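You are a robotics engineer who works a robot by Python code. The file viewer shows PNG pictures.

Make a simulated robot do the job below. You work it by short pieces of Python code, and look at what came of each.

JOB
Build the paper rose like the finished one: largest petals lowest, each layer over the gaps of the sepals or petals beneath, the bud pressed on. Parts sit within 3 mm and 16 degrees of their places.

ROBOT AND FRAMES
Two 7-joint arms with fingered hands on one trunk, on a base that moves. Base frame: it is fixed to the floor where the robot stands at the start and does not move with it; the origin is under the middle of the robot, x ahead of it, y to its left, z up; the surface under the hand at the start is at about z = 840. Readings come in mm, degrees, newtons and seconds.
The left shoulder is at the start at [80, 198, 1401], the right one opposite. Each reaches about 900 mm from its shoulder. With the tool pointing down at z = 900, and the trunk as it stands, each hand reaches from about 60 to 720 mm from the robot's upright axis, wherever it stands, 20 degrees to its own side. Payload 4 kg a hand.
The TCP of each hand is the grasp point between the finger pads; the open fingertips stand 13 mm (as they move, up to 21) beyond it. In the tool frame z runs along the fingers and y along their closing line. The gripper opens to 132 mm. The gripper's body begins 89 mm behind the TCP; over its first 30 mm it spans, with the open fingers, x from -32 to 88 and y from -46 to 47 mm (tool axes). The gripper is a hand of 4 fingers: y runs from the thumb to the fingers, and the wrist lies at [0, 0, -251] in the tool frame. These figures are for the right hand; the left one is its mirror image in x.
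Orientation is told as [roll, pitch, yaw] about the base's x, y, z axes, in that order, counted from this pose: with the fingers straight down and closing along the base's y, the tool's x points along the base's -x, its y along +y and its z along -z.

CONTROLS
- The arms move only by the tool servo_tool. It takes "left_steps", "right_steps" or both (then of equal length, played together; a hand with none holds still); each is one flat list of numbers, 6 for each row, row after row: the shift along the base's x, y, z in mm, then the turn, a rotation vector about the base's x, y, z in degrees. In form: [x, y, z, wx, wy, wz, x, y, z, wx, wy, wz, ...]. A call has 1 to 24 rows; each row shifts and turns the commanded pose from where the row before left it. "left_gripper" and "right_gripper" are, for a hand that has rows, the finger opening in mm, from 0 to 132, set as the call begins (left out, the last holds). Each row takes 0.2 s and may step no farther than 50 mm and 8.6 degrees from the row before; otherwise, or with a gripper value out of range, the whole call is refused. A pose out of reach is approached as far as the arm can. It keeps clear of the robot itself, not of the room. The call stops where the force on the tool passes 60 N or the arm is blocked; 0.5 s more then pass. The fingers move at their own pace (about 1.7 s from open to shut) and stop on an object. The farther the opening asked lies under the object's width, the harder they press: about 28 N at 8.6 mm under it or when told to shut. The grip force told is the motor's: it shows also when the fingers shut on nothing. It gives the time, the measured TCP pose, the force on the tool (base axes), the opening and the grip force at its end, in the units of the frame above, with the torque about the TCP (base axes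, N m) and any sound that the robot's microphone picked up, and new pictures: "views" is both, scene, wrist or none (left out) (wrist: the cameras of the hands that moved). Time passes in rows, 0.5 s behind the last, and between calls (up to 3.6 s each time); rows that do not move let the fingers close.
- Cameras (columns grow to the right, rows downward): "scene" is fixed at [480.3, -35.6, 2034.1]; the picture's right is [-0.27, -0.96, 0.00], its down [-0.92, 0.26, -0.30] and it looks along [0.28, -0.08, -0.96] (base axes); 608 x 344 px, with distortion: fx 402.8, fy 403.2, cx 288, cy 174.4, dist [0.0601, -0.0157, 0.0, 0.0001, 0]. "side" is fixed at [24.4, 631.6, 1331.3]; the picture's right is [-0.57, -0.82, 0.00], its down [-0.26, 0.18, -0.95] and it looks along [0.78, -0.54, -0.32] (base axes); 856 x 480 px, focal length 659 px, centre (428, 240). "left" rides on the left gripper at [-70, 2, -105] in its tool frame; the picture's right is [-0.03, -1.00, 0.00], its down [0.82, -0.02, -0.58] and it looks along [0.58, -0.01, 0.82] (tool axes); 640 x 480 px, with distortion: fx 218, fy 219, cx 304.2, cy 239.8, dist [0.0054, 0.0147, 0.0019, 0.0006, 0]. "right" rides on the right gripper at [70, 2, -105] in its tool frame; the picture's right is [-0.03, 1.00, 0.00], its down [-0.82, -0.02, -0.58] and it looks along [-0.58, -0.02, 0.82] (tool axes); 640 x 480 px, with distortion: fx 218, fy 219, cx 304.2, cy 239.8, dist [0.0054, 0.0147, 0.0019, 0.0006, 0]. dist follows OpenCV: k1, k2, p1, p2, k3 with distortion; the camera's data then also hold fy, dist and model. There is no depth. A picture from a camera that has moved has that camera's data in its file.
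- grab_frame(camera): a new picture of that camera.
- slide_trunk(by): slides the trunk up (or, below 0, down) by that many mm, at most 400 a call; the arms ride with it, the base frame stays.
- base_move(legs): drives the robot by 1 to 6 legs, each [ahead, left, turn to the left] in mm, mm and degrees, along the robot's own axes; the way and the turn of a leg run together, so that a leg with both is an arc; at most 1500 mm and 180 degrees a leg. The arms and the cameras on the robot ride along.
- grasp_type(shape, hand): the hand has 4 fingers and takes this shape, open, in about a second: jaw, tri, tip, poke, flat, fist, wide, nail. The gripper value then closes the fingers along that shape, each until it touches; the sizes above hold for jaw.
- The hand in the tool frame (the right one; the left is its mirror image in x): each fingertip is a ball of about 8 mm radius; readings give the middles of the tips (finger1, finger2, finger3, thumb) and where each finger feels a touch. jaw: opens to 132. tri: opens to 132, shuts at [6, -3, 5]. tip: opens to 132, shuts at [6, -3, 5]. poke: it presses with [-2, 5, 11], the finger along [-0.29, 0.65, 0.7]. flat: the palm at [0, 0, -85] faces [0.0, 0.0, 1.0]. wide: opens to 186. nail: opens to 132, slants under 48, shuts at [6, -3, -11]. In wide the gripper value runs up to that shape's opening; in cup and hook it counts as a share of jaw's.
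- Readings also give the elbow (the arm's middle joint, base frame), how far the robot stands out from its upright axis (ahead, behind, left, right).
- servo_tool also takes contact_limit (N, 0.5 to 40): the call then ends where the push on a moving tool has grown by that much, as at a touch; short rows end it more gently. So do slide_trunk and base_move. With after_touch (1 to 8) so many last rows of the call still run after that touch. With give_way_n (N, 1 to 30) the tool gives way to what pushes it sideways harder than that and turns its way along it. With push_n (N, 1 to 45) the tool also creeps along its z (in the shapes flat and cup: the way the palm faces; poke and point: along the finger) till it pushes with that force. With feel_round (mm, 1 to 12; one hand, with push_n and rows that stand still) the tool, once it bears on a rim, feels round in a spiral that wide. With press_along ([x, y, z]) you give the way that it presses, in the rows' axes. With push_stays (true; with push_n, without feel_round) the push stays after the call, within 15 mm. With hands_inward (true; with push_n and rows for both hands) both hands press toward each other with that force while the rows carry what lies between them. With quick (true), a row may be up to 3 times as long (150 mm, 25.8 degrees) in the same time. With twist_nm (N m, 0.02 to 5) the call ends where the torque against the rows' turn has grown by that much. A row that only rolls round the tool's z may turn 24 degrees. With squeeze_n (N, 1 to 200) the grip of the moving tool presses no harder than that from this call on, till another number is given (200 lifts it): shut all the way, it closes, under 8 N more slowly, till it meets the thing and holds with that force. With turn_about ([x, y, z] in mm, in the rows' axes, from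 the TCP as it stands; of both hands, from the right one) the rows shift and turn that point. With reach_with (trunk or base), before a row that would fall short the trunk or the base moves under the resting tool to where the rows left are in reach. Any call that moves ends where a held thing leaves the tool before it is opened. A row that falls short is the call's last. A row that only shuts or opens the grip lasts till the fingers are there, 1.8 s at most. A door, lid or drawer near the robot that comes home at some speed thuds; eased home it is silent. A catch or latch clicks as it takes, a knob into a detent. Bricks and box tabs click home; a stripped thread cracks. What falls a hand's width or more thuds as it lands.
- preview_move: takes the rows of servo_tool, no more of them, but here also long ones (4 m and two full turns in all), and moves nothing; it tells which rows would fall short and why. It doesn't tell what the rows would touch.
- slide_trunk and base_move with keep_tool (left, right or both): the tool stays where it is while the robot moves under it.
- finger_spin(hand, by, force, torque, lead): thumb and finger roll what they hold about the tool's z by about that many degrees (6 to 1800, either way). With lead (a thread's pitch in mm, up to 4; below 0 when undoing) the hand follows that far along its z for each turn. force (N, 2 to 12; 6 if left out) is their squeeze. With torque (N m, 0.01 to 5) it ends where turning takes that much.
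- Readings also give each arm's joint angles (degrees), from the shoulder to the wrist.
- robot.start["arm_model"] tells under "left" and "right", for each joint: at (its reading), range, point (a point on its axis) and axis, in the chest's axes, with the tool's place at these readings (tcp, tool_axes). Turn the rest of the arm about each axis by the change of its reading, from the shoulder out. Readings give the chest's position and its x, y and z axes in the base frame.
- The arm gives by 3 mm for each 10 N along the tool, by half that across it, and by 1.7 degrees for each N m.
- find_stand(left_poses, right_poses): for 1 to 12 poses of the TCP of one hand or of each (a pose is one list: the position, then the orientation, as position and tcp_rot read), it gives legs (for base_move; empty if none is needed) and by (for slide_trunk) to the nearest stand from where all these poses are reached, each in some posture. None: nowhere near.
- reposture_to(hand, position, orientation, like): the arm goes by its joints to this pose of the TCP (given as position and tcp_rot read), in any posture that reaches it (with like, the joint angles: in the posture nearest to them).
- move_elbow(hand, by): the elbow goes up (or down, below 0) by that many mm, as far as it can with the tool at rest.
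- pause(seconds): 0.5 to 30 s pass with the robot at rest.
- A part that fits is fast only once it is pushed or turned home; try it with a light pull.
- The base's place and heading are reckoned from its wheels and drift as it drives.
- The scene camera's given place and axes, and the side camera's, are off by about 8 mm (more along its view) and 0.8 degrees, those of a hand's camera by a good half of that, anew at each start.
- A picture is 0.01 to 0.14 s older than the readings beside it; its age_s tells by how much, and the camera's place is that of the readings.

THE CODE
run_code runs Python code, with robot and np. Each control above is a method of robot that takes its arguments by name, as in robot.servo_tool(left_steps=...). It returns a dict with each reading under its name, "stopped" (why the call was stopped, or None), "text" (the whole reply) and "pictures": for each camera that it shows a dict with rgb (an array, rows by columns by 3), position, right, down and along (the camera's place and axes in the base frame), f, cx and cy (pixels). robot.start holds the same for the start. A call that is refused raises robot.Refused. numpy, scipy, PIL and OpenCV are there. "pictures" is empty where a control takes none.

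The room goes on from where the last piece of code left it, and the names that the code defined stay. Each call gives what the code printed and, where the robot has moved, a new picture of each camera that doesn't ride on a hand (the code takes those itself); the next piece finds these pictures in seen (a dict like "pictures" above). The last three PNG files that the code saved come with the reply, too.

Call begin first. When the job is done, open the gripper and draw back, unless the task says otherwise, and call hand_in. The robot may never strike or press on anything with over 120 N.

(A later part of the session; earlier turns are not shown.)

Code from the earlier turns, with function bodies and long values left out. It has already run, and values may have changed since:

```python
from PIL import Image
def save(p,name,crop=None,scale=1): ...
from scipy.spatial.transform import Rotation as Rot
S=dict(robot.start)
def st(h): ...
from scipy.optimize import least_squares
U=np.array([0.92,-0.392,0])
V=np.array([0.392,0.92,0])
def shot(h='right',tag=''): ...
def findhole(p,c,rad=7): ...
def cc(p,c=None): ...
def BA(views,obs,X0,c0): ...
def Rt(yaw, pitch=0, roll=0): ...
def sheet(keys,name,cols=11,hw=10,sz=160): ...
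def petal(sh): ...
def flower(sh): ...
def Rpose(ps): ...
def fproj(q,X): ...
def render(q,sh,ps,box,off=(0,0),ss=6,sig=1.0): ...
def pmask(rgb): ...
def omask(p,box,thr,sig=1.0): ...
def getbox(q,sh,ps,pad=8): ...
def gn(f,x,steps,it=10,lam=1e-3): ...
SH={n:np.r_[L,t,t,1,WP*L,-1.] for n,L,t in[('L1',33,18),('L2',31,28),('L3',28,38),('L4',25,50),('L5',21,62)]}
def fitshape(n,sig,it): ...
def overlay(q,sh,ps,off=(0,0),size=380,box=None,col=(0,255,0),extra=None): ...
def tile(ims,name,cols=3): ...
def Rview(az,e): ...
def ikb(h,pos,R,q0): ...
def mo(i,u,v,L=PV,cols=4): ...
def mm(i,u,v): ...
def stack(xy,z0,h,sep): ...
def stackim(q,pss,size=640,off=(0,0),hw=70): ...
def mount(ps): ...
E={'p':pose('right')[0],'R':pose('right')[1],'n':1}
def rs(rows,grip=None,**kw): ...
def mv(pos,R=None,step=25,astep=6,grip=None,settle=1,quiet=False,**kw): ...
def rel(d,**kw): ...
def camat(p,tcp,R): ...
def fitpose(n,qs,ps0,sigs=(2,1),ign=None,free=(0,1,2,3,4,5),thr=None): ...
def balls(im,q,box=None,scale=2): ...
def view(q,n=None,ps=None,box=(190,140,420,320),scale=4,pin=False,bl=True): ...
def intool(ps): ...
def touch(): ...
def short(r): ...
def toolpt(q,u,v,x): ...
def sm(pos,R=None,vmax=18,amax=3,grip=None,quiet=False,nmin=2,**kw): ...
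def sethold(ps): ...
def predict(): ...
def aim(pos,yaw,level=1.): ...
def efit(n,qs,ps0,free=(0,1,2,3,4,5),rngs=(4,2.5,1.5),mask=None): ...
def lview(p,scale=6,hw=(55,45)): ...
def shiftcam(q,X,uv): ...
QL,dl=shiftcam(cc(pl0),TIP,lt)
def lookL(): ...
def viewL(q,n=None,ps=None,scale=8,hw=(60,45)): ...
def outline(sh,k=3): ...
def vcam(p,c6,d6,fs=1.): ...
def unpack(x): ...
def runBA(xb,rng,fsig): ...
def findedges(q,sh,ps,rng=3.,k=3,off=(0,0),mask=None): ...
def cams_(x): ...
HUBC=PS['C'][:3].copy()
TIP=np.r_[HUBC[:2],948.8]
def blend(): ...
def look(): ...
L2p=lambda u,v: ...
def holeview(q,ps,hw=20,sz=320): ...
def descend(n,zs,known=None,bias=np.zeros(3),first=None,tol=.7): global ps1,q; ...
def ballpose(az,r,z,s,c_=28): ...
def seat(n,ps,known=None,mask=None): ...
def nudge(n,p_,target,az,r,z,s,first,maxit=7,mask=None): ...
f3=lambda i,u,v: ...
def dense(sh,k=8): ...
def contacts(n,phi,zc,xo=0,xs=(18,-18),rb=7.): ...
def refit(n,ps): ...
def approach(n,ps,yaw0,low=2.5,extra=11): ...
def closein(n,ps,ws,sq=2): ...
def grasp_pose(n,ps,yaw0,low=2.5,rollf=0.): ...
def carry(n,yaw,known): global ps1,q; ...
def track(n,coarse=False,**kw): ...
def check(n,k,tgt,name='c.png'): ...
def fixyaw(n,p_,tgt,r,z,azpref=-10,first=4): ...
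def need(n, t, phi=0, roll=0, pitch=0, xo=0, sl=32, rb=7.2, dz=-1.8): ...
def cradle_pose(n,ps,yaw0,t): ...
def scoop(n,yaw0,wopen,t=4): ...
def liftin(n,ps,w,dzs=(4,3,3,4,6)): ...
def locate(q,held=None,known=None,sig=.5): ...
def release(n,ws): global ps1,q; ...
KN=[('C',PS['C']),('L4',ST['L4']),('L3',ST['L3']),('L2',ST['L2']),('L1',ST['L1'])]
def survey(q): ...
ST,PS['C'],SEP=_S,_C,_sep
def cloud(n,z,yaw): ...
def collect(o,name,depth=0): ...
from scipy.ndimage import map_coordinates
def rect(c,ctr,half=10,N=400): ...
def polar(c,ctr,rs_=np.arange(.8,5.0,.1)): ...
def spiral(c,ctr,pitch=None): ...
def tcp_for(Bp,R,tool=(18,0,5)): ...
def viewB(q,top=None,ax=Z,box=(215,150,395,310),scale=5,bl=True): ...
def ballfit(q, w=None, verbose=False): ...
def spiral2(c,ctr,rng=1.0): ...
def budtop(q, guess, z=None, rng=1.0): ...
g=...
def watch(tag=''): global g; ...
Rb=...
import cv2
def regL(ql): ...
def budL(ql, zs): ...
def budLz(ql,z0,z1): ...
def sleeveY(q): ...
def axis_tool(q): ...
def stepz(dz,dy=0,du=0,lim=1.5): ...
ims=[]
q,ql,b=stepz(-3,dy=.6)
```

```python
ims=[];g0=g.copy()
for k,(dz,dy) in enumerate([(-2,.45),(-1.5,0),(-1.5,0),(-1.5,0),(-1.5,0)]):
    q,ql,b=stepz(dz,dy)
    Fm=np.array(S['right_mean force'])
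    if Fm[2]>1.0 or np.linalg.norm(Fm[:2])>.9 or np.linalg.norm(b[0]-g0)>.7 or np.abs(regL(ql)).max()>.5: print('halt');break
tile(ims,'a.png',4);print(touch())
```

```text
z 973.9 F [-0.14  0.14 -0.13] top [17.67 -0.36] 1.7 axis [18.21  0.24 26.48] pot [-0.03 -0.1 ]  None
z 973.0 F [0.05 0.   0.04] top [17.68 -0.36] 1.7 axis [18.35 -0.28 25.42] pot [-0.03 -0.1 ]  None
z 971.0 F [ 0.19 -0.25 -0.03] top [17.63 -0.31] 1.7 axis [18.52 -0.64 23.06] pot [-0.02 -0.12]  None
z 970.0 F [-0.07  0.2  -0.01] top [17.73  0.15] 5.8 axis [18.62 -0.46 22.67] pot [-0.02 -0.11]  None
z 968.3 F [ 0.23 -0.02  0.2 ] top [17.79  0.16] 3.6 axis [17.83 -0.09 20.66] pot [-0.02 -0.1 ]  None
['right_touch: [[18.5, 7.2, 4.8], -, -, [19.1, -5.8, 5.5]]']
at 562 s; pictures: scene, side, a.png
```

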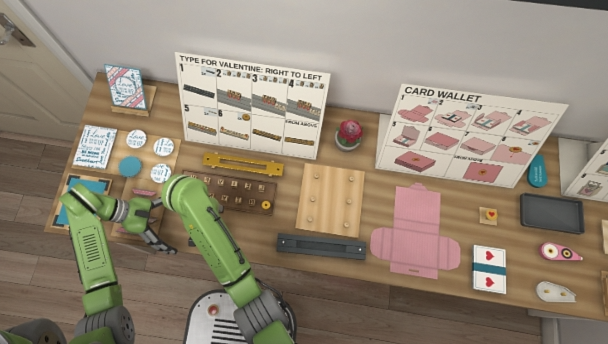

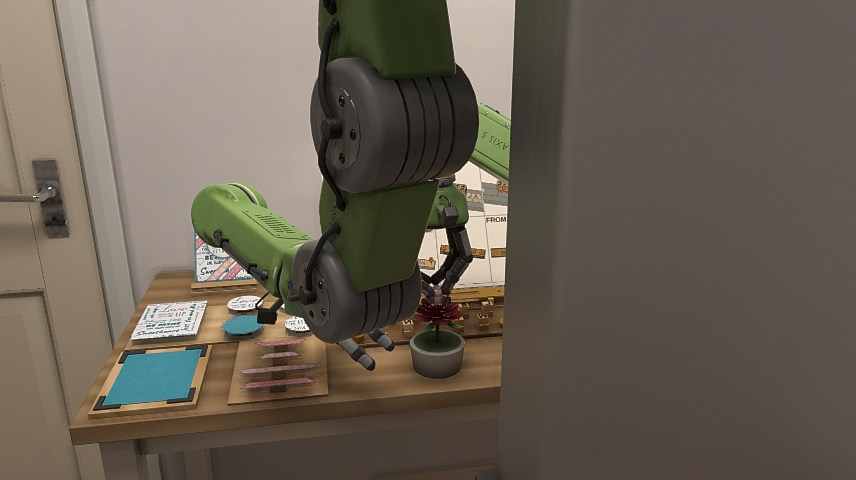

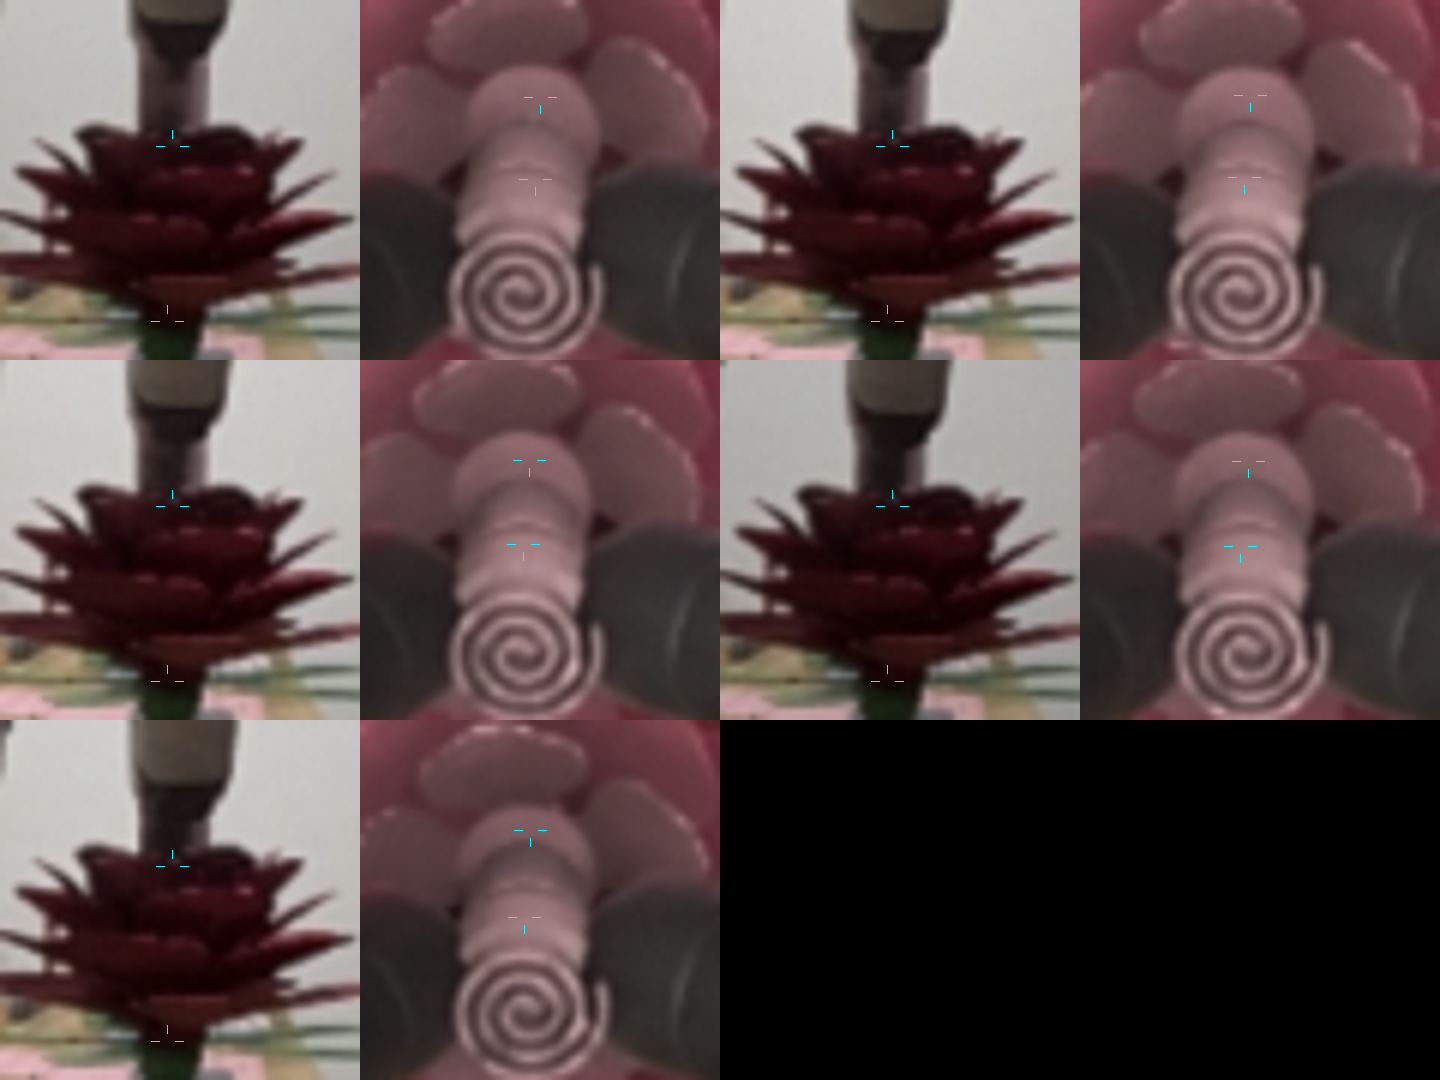

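```python
ims=[];g=b[0];g0=g.copy()
for k in range(4):
    q,ql,b=stepz(-1.2);print(touch(),[l for l in S['text'].split('\n') if 'sound' in l or 'heard' in l])
    Fm=np.array(S['right_mean force'])
    if Fm[2]>1.0 or np.linalg.norm(Fm[:2])>.9 or np.linalg.norm(b[0]-g0)>.8 or np.abs(regL(ql)).max()>.5: print('halt');break
tile(ims,'a.png',4)
```

```text
z 967.1 F [-0.23 -0.19 -0.04] top [17.76  0.16] 4.1 axis [18.1  -0.26 19.34] pot [-0.03 -0.11]  None
['right_touch: [[18.1, 7.1, 4.6], -, -, [19.1, -6.0, 5.1]]'] []
z 965.1 F [-0.11 -0.46 -0.09] top [17.76  0.2 ] 4.0 axis [18.2  -0.62 17.7 ] pot [-0.01 -0.12]  None
['right_touch: [[17.5, 7.0, 5.1], -, -, [19.3, -6.6, 5.3]]'] []
z 964.1 F [-0.16 -0.02  0.13] top [17.75  0.17] 4.8 axis [18.34 -0.37 16.92] pot [-0.02 -0.11]  None
['right_touch: [[17.4, 6.7, 4.6], -, -, [19.0, -6.1, 4.8]]'] []
z 962.9 F [-0.01 -0.22  0.13] top [17.76  0.18] 5.3 axis [18.43  0.05 15.59] pot [-0.02 -0.11]  None
['right_touch: [[17.6, 7.9, 4.8], -, -, [19.0, -5.5, 4.8]]'] []
at 568 s; pictures: scene, side, a.png
```

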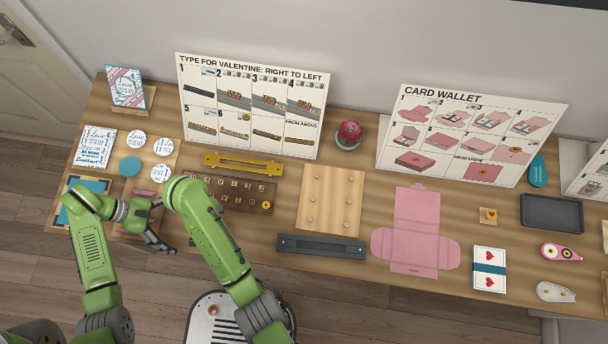

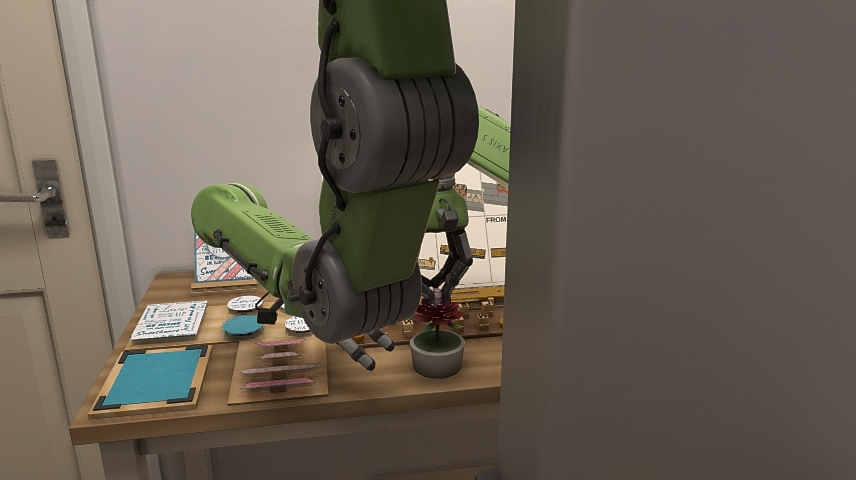

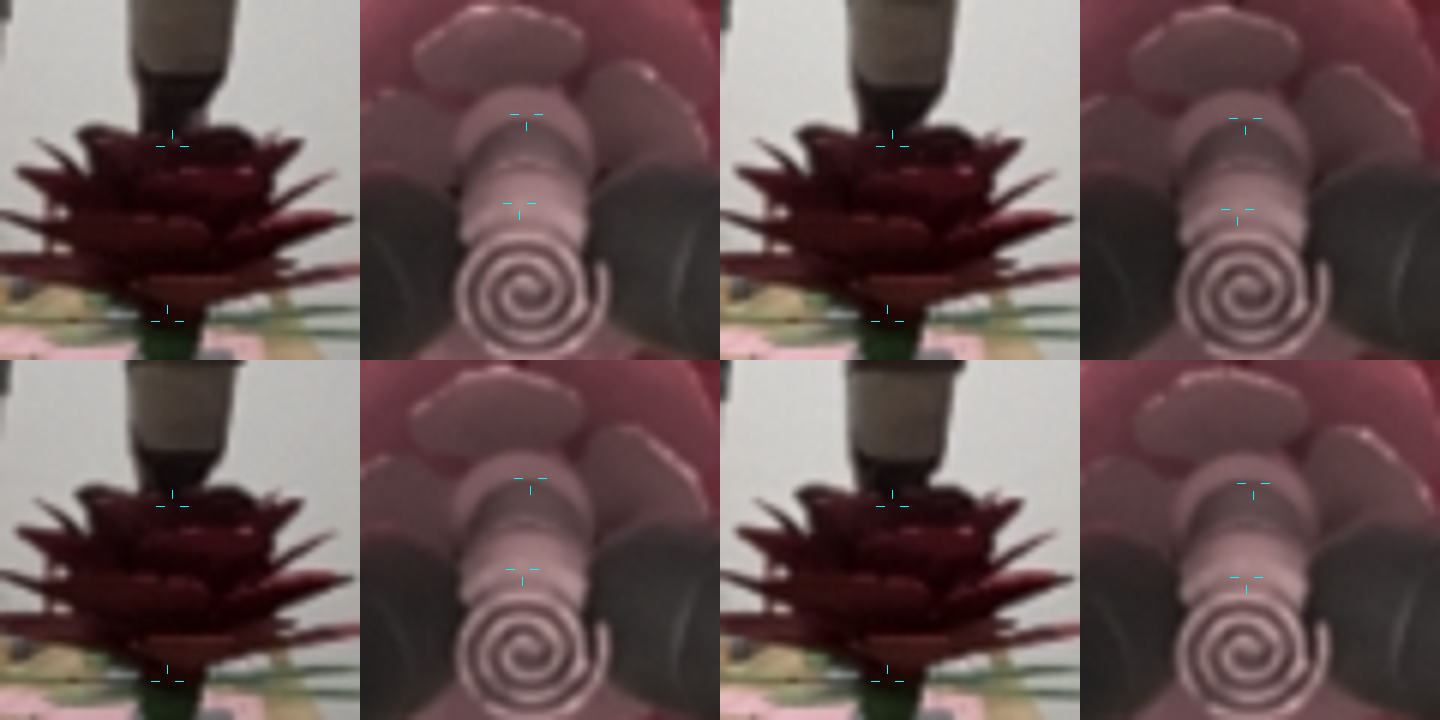

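```python
W5=(flower(SH['L5'])@Rpose(ST['L5']).T+np.r_[TIP[:2],ST['L5'][2]]).reshape(-1,3)
r5=np.linalg.norm(W5[:,:2]-TIP[:2],axis=1)
for r_ in range(6,20): 
    m=(r5>=r_)&(r5<r_+1)
    if m.any(): print(r_,W5[m,2].min().round(1),W5[m,2].max().round(1))
Wt=(W5-q['tcp'])@q['R']
for sgn in(-1,1):
    c=np.array([18.3,sgn*11.6,4.7]);print('ball gap',np.linalg.norm(Wt-c,axis=1).min()-7.7)
    m=(abs(Wt[:,0]-18.3)<5.5)&(Wt[:,1]*sgn>10)
    for y_ in range(10,19,1):
        mm=m&(abs(Wt[:,1]*sgn-y_-.5)<.5)
        if mm.any(): print(sgn,y_,Wt[mm,2].min().round(1),end=' | ')
    print()
p2=shot('side');save(p2,'sd.png',crop=(400,260,480,340),scale=10)
```

```text
6 933.7 936.2
7 936.2 936.3
8 938.6 938.8
9 941.0 941.2
10 941.3 941.4
11 943.3 943.6
12 943.9 945.7
13 945.7 945.9
14 946.3 947.9
15 947.9 948.7
16 949.5 949.8
17 950.0 950.2
18 950.9 951.2
ball gap 2.434774077255173
-1 10 19.5 | -1 11 19.1 | -1 12 17.5 | -1 13 16.7 | -1 14 15.3 | -1 15 14.4 | -1 16 13.5 | -1 17 12.0 | -1 18 12.0 | 
ball gap 1.8782729700897223
1 10 21.5 | 1 11 17.3 | 1 12 17.1 | 1 13 15.1 | 1 14 14.8 | 1 15 14.2 | 1 16 12.7 | 1 17 11.8 |
at 568 s; pictures: sd.png
```

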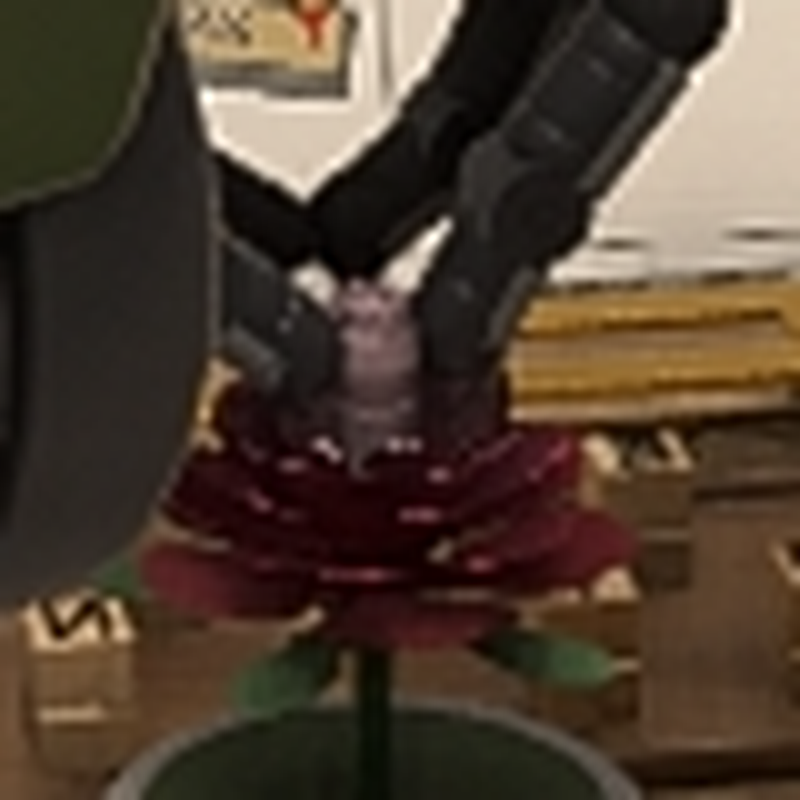

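```python
ims=[]
q,ql,b=stepz(1.5)
if np.array(S['right_mean force'])[2]>-1.0:
    q,ql,b=stepz(2.5)
    rs([[0]*6]*4,15);print(st('right'),touch(),[l for l in S['text'].split('\n') if 'sound' in l or 'heard' in l])
    q=look();ql=lookL();ims.extend([viewL(ql,hw=(30,30),scale=6),view(q,None,None,box=(270,145,330,205),scale=6,pin=True,bl=False)])
tile(ims,'a.png',4)
```

```text
z 963.8 F [-0.26 -0.26  0.1 ] top [17.76  0.03] 1.3 axis [17.98 -0.08 16.21] pot [-0.03 -0.11]  None
z 966.3 F [0.07 0.07 0.14] top [17.77 -0.  ] 1.7 axis [18.1   0.02 18.89] pot [-0.03 -0.11]  None
right pos [746.8 117.  966.6] rot [ -0.1   0.3 -18.8] F [-0.2  0.  -0.2] w 14.6 gf 0.2 stop None [] []
at 572 s; pictures: scene, side, a.png
```

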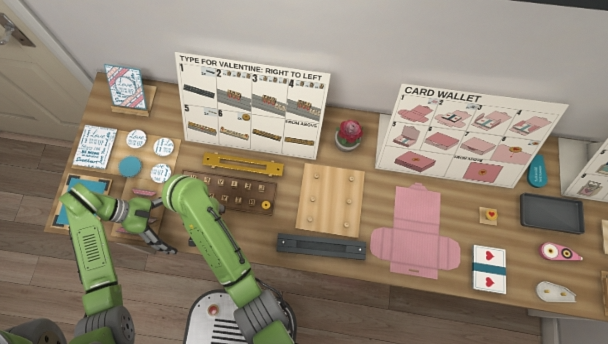

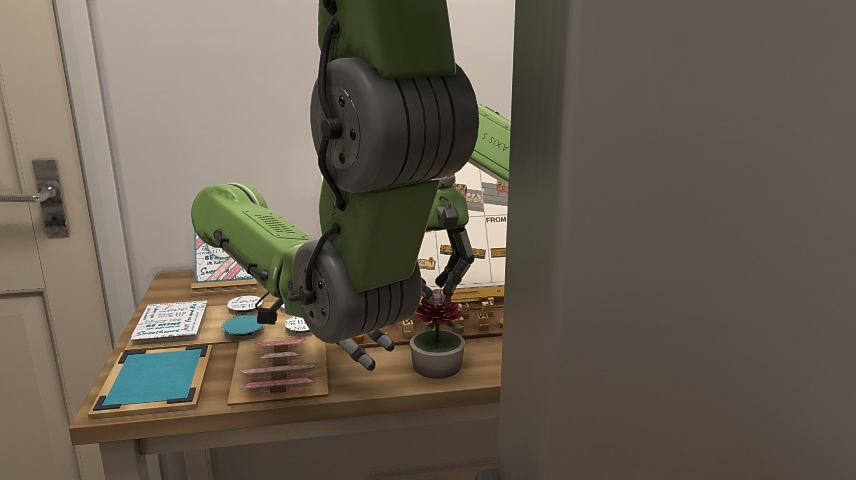

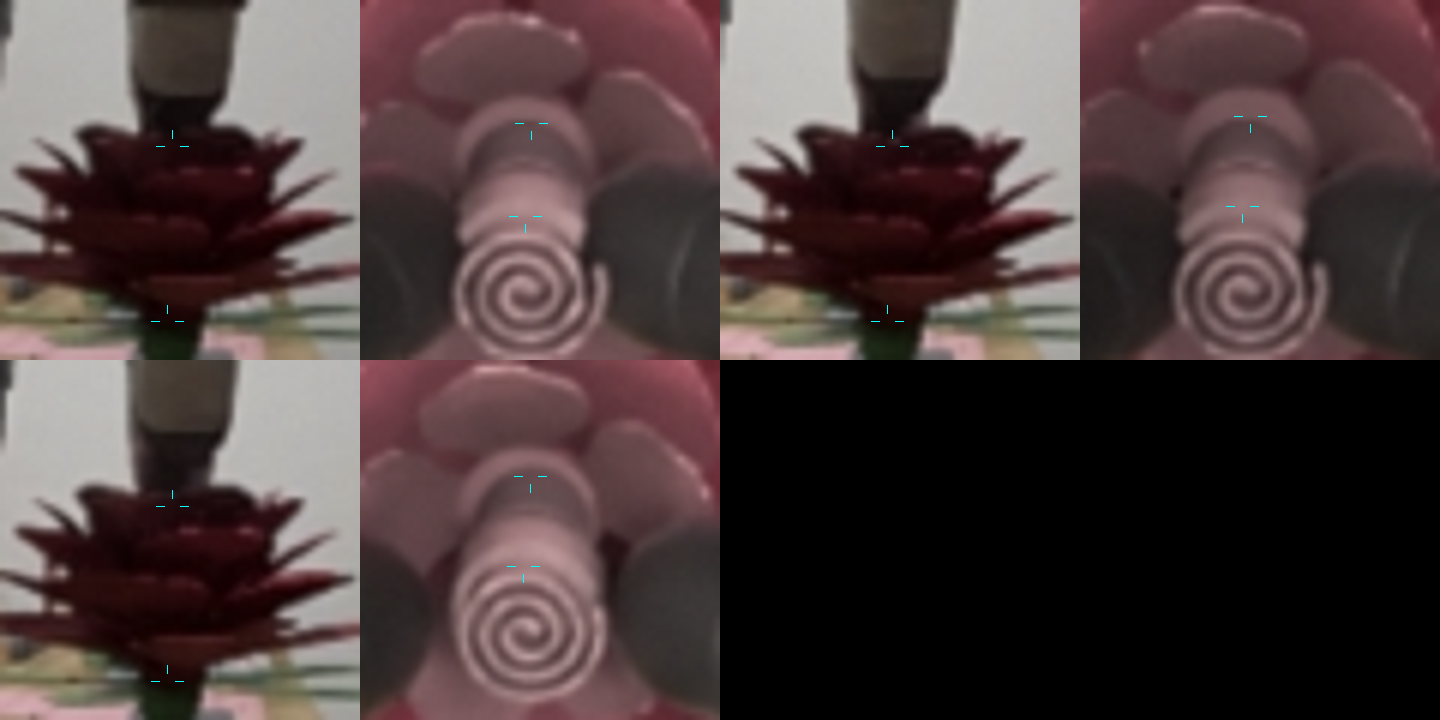

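```python
sm(E['p']+[0,0,5],Rb,vmax=2);sm(E['p']+[0,0,22],Rb,vmax=6,grip=20)
def budtopL(ql):
    zs=np.arange(958,974,.05);img=ql['rgb'].astype(float);sh=regL(ql);v=0
    for u in(-3,-1.5,0,1.5,3):
        uv=fproj(ql,np.stack([TIP[0]+0*zs,TIP[1]+0*zs,zs],1)+u*U+5.6*V)+sh;v=v+map_coordinates(img[...,1],[uv[:,1],uv[:,0]],order=3)
    return zs[np.argmax(np.gradient(v))]
q=look();ql=lookL();print('top z',budtopL(ql),budL(ql,[954,957,960,963]),regL(ql));QB0=ql
s=spiral2(q,np.array([730.3,121.9,964.5]),1.2);print(s,(s[2]-28.5+36)%72-36)
tile([viewL(ql,hw=(45,45),scale=8),view(q,None,None,box=(255,125,345,215),scale=8,pin=True,bl=False)],'l.png',2)
```

```text
est [747.15 116.75 971.9 ] [  0.4  -0.3 -18.9] | right pos [747.2 116.5 972.7] rot [  0.4  -0.3 -18.9] F [-0.1  0.   0. ] w 14.6 gf 0.0 stop None
est [746.76 116.82 994.13] [  0.    0.1 -19.1] | right pos [746.3 116.9 994.4] rot [  0.    0.1 -19.1] F [0.7 0.4 1. ] w 20.3 gf 0.1 stop None
top z 964.2999999999943 [[954.    -0.1   13.8 ]
 [957.    -0.02  13.85]
 [960.     0.03  13.35]
 [963.     0.58  10.85]] [ 0.01 -0.17]
(array([729.58, 122.68, 964.5 ]), np.float64(0.5943142227474191), np.float64(171.6216765075518)) -0.8783234924482031
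at 575 s; pictures: scene, side, l.png
```

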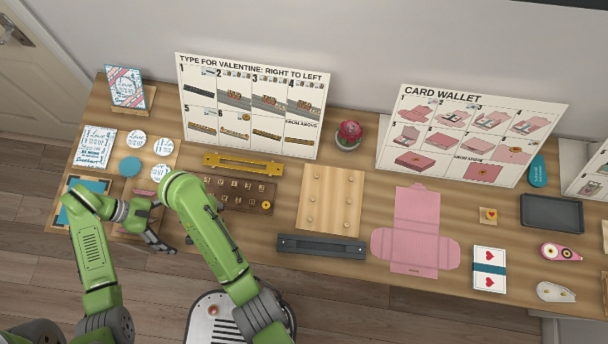

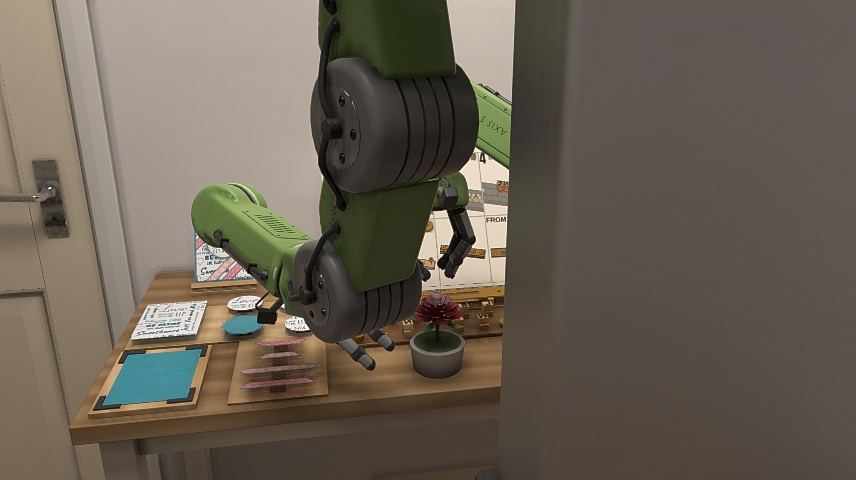

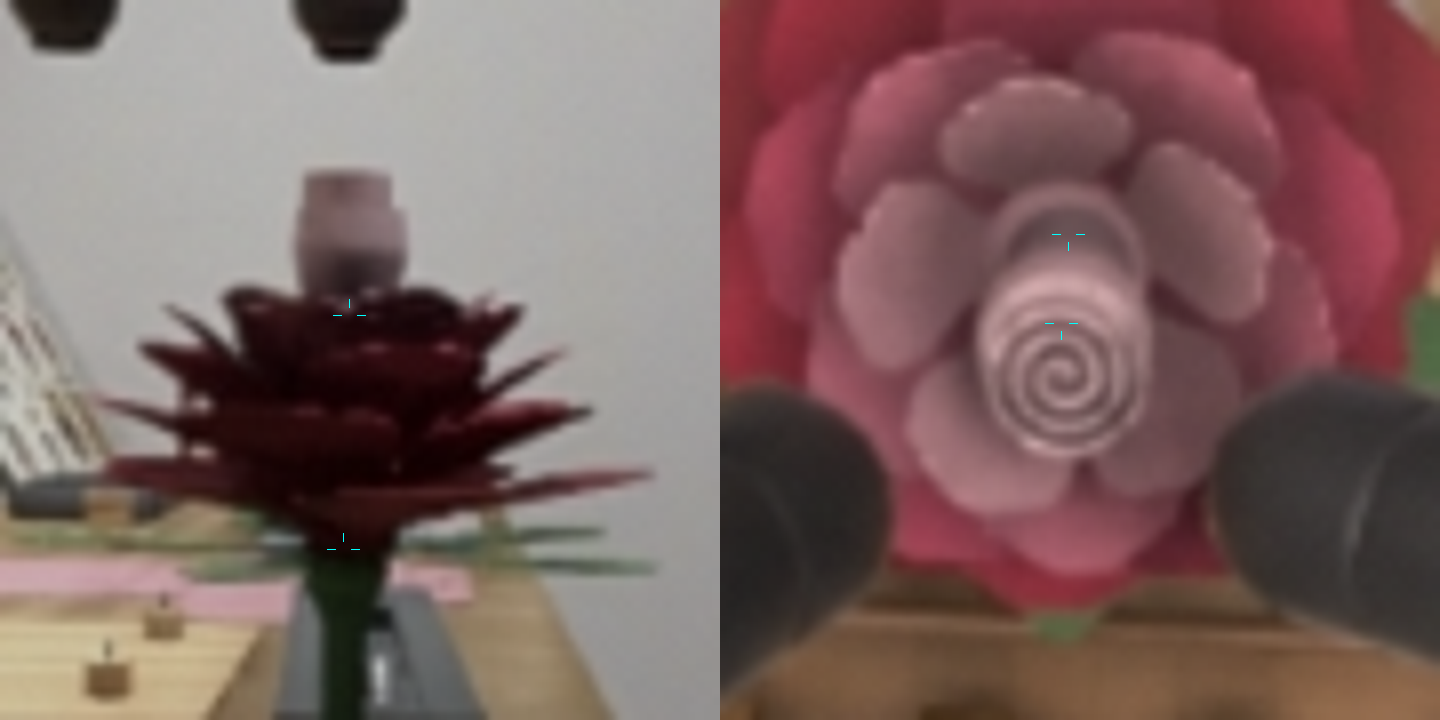

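```python
sm([HUBC[0]+48,HUBC[1],1000],Rt(0),vmax=10,grip=60);rs([[0]*6]*2)
q=look();ST0={k:v.copy() for k,v in ST.items()};out=survey(q);QS0=q
save(q,'r.png',crop=(230,40,370,200),scale=6)
```

```text
est [ 778.5   121.23 1000.13] [-0.3  0.2  0.1] | right pos [ 778.7  120.4 1000.3] rot [-0.3  0.2  0.1] F [ 0.8  0.2 -0.4] w 59.4 gf 0.0 stop None
L5 [729.2  122.28 936.54  -0.22   0.17  94.43] yaw err 9.8 0.15 213
L4 [729.46 122.85 936.25  -0.12   0.98  53.6 ] yaw err 5.0 0.15 78
L3 [729.9  122.94 930.85   0.38   0.18  83.4 ] yaw err -1.2 0.16 70
L2 [729.17 122.2  925.56   0.25  -1.31  48.8 ] yaw err 0.2 0.11 60
L1 [728.95 122.69 923.28   0.35   0.27  85.  ] yaw err 0.4 0.08 65
C [729.8  122.42 918.12   0.    -0.16  48.71] yaw err 0.1 0.11 41
at 578 s; pictures: scene, side, r.png
```

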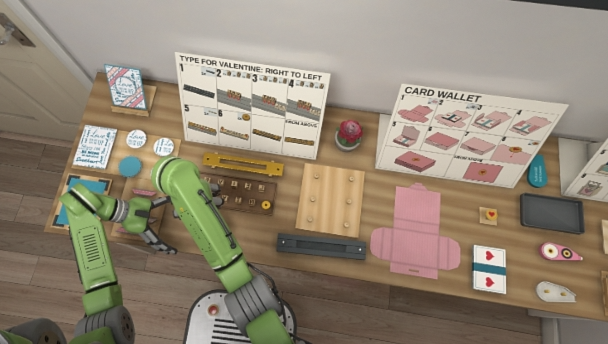

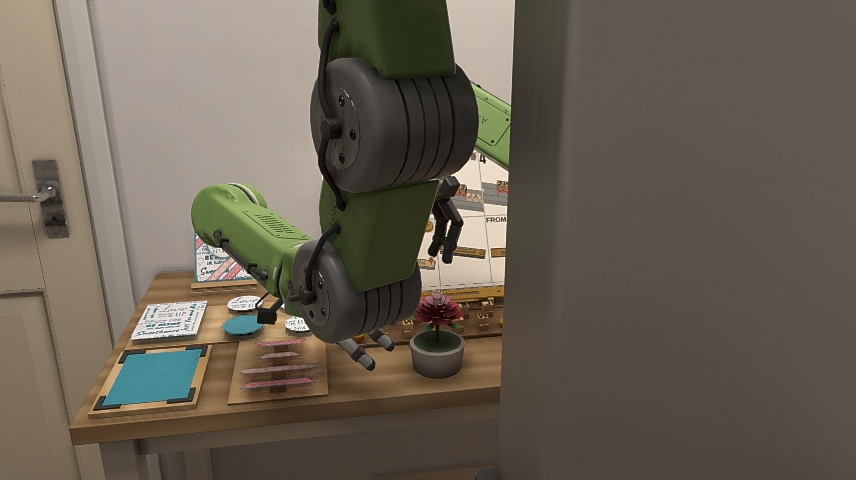

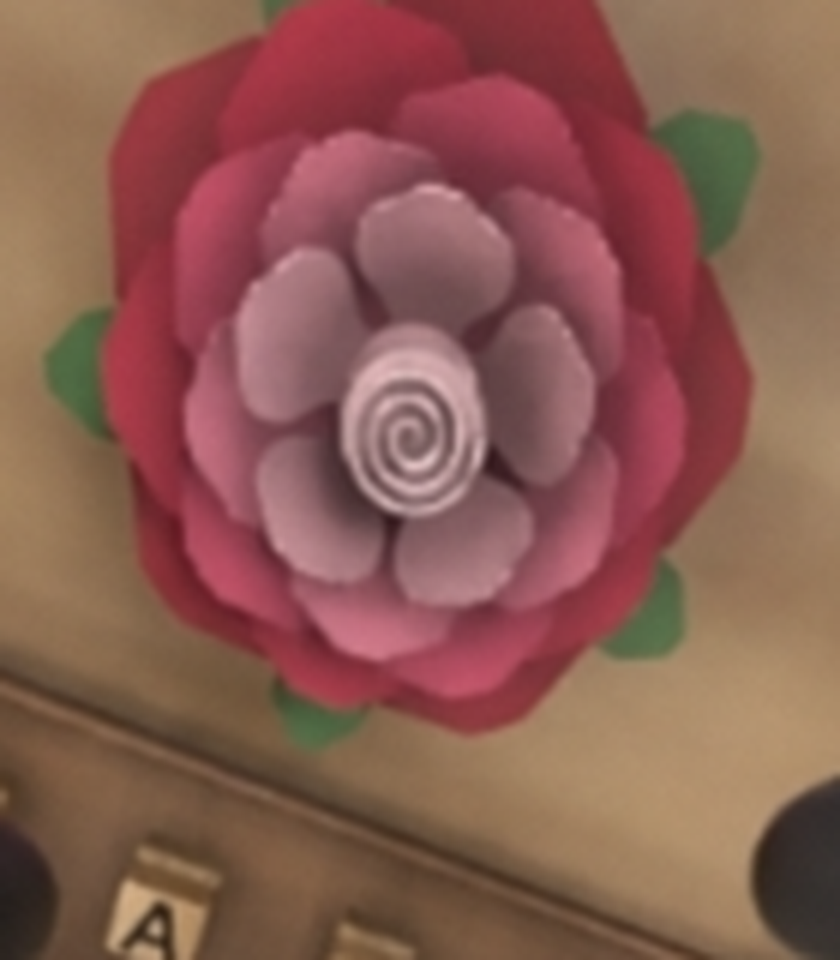

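```python
BX=np.array([730.1,122.0,964.5]);Rc_=Rt(-24)
sm(tcp_for(BX+[0,0,18],Rc_),Rc_,vmax=8,grip=17);rs([[0]*6]*2)
sm(tcp_for(BX+[0,0,2],Rc_),Rc_,vmax=5);rs([[0]*6]*2)
def budtool(q):
    s=spiral2(q,BX,1.6);return q['R'].T@(s[0]-q['tcp']),s
q=look();bt,s=budtool(q);print(bt,s,ballfit(q))
sm(E['p']+E['R']@np.array([bt[0]-17.9,bt[1]+.3,0])+[0,0,966.4-E['p'][2]],Rc_,vmax=2);rs([[0]*6]*2)
q=look();bt,s=budtool(q);ql=lookL();print(bt,s,touch(),regL(ql))
tile([viewL(ql,hw=(45,45),scale=8),view(q,None,None,box=(255,130,345,220),scale=8,pin=False,bl=False)],'l.png',2)
```

```text
est [746.52 114.51 988.36] [  0.3  -0.3 -24.1] | right pos [746.5 114.3 989.4] rot [  0.3  -0.3 -24.1] F [ 0.8 -0.2 -0.6] w 17.2 gf 0.2 stop None
est [746.75 114.51 971.01] [ -0.4   0.3 -24.1] | right pos [747.  114.3 970.4] rot [ -0.4   0.3 -24.1] F [ 0.  -0.5 -0.1] w 17.2 gf 0.0 stop None
[17.99  0.41  6.57] (array([730.49, 122.21, 964.5 ]), np.float64(0.5949276748458211), np.float64(163.22967432905494)) [[ 18.16 -16.8    5.     7.25]
 [ 17.65  15.29   5.     6.9 ]]
est [747.06 115.22 966.76] [  0.   -0.2 -23.9] | right pos [747.1 115.2 967.2] rot [  0.   -0.2 -23.9] F [-0.3 -0.1  0.3] w 17.2 gf 0.2 stop None
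[18.33 -0.8   1.94] (array([729.93, 121.87, 964.5 ]), np.float64(0.6351751875723228), np.float64(160.91687070075136)) [] [ 0.   -0.13]
at 585 s; pictures: scene, side, l.png
```

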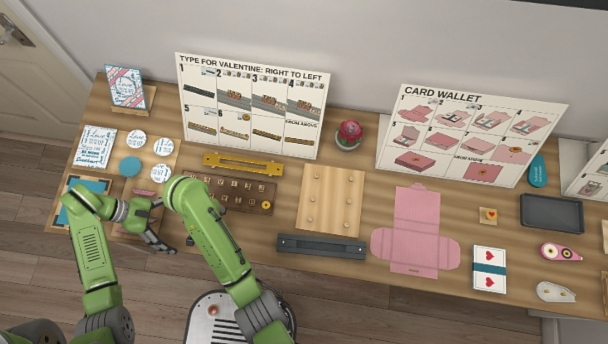

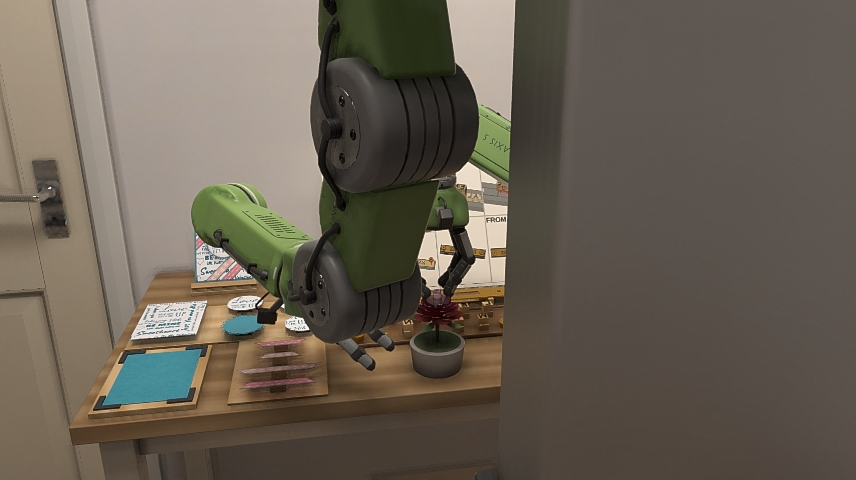

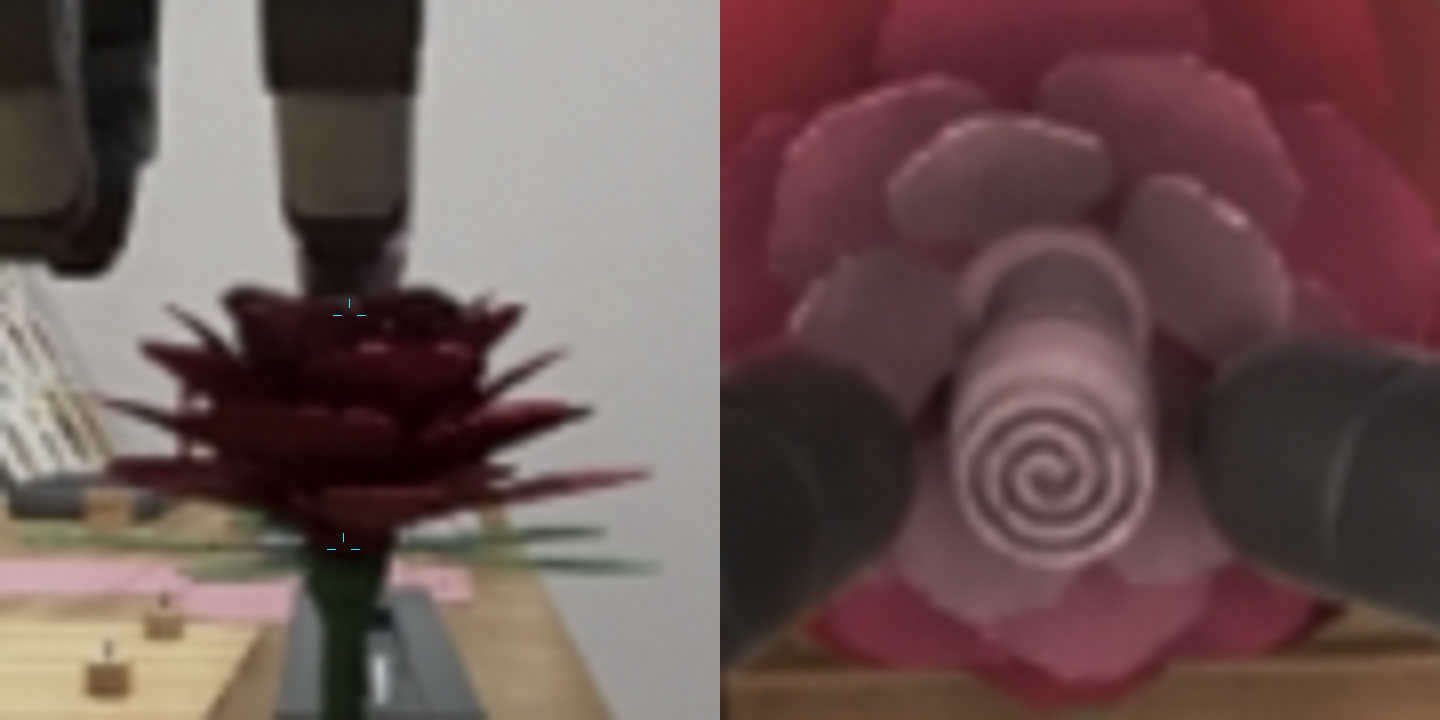

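```python
def snd(): return [l for l in S['text'].split('\n') if any(w in l.lower() for w in('sound','heard','click','thud','crack'))]
mv(E['p']+E['R']@np.array([.4,-.4,0]),Rc_,settle=2,quiet=True)
rs([[0]*6]*4,8,squeeze_n=2);rs([[0]*6]*3,4,squeeze_n=6);print(st('right'),touch())
q=look();g=np.array([17.9,-.4,1.9]);b=budtop(q,g);g=b[0];print(b,regL(lookL()))
ims=[];q,ql,b=stepz(1.0)
def twist(deg,n=5,**kw):
    rows=[]
    c=E['R']@np.array([17.8,0,5.]);Rz=Rot.from_euler('z',deg/n,degrees=True).as_matrix()
    for k in range(n):
        c2=Rz@c;rows.append(list(c-c2)+[0,0,deg/n]);c=c2
    return rs(rows+[[0]*6]*4,**kw)
twist(5);print(st('right'),S['right_mean force'])
for k in range(5):
    q,ql,b=stepz(-.6);print(snd())
    if np.array(S['right_mean force'])[2]>1.0: break
tile(ims,'a.png',4)
```

```text
right pos [745.4 115.2 966.3] rot [  0.   -0.2 -23.9] F [-0.4  0.1 -0.2] w 9.3 gf 6.1 stop None ['right_touch: [[18.2, 6.3, 5.1], -, -, [19.1, -5.8, 5.1]]']
(array([17.01, -0.57,  1.9 ]), np.float64(0.6), np.float64(-3.5)) [-0.02 -0.11]
z 967.7 F [0.24 0.03 0.04] top [17.   -0.57] -3.8 axis [18.35 -0.25 19.48] pot [-0.03 -0.12]  None
right pos [747.1 117.5 968.1] rot [  0.2  -0.1 -18.9] F [-0.3  0.   0.7] w 9.3 gf 6.2 stop None [0.21, -0.16, 0.03]
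z 967.1 F [-0.12 -0.03  0.39] top [17.01 -0.54] -4.0 axis [18.4  -0.07 18.75] pot [-0.02 -0.11]  None
[]
z 965.8 F [-0.06 -0.32  0.16] top [17.   -0.53] -4.4 axis [18.45 -0.67 18.17] pot [-0.02 -0.13]  None
[]
z 965.4 F [ 0.11  0.18 -0.16] top [17.   -0.53] -4.4 axis [18.54 -0.45 17.5 ] pot [-0.01 -0.11]  None
[]
z 965.0 F [-0.56  0.13  0.9 ] top [16.95 -0.5 ] -5.2 axis [18.6  -0.28 17.19] pot [-0.01 -0.12]  None
[]
z 964.6 F [0.2  0.43 1.31] top [16.9  -0.48] -6.9 axis [18.61 -0.16 16.94] pot [ 0.   -0.13]  None
[]
at 597 s; pictures: scene, side, a.png
```

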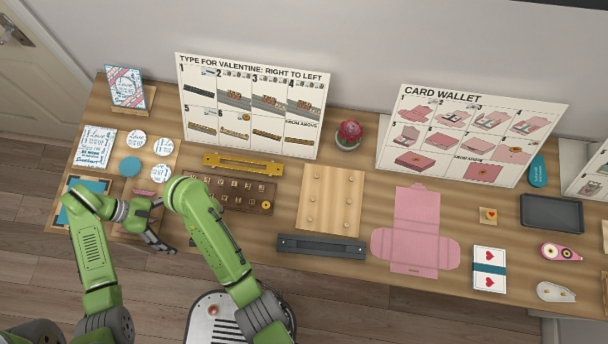

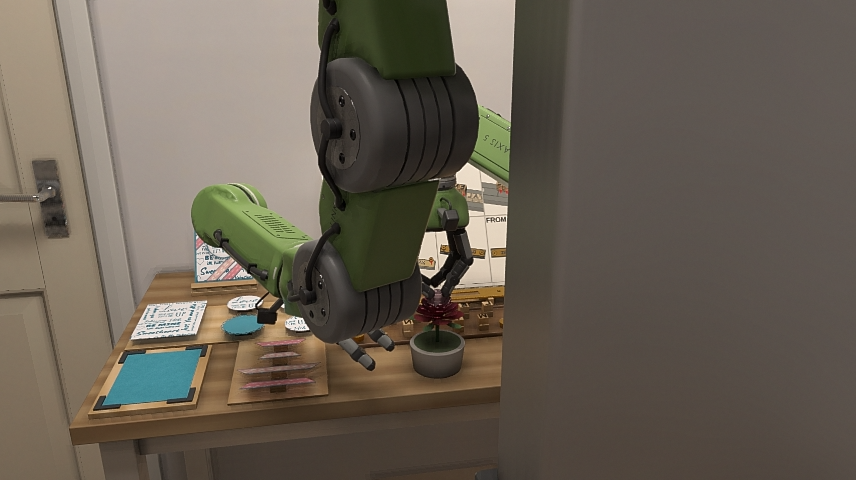

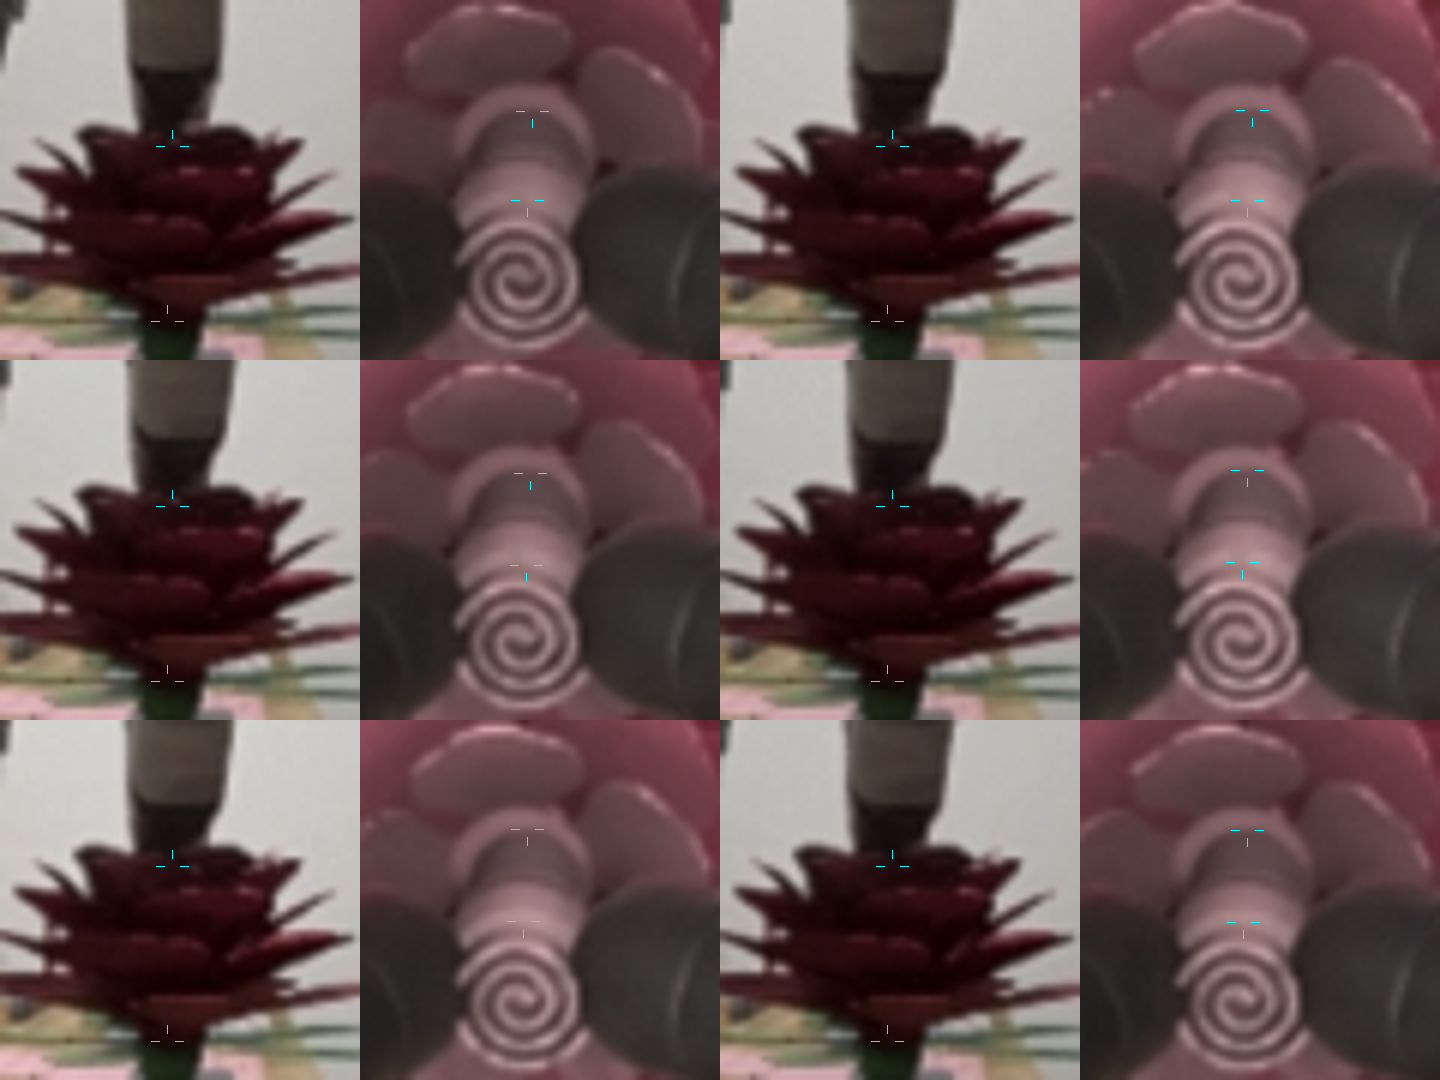

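```python
def yaws(q):
    out=[]
    for n,r_,z_ in(('L5',16.5,949.5),('L4',21.5,947.5),('L3',26.5,942.5),('L2',31.5,935.8),('L1',36,928.5)):
        d,_=locate(q,None,KN[:1],1.) if 0 else (np.zeros(3),0)
    return out
qa=look();la=lookL()
twist(-5);print(st('right'),S['right_mean force'],snd())
qb=look();lb=lookL();print(budtop(qb,b[0]),regL(lb))
ctr=np.array([730.3,121.9,948.])
tile([Image.fromarray(rect(qa,ctr,40,560)),Image.fromarray(rect(qb,ctr,40,560)),viewL(la,hw=(40,40),scale=7),viewL(lb,hw=(40,40),scale=7)],'a.png',2)
```

```text
heard: snap
right pos [746.  114.5 965.1] rot [  0.1   0.  -24. ] F [-1.  -0.2  2.2] w 9.4 gf 6.2 stop None [-0.62, -0.09, 2.94] ['heard: snap']
(array([16.9 , -0.47,  1.9 ]), np.float64(0.61), np.float64(-6.8)) [ 0.06 -0.19]
at 598 s; pictures: scene, side, a.png
```

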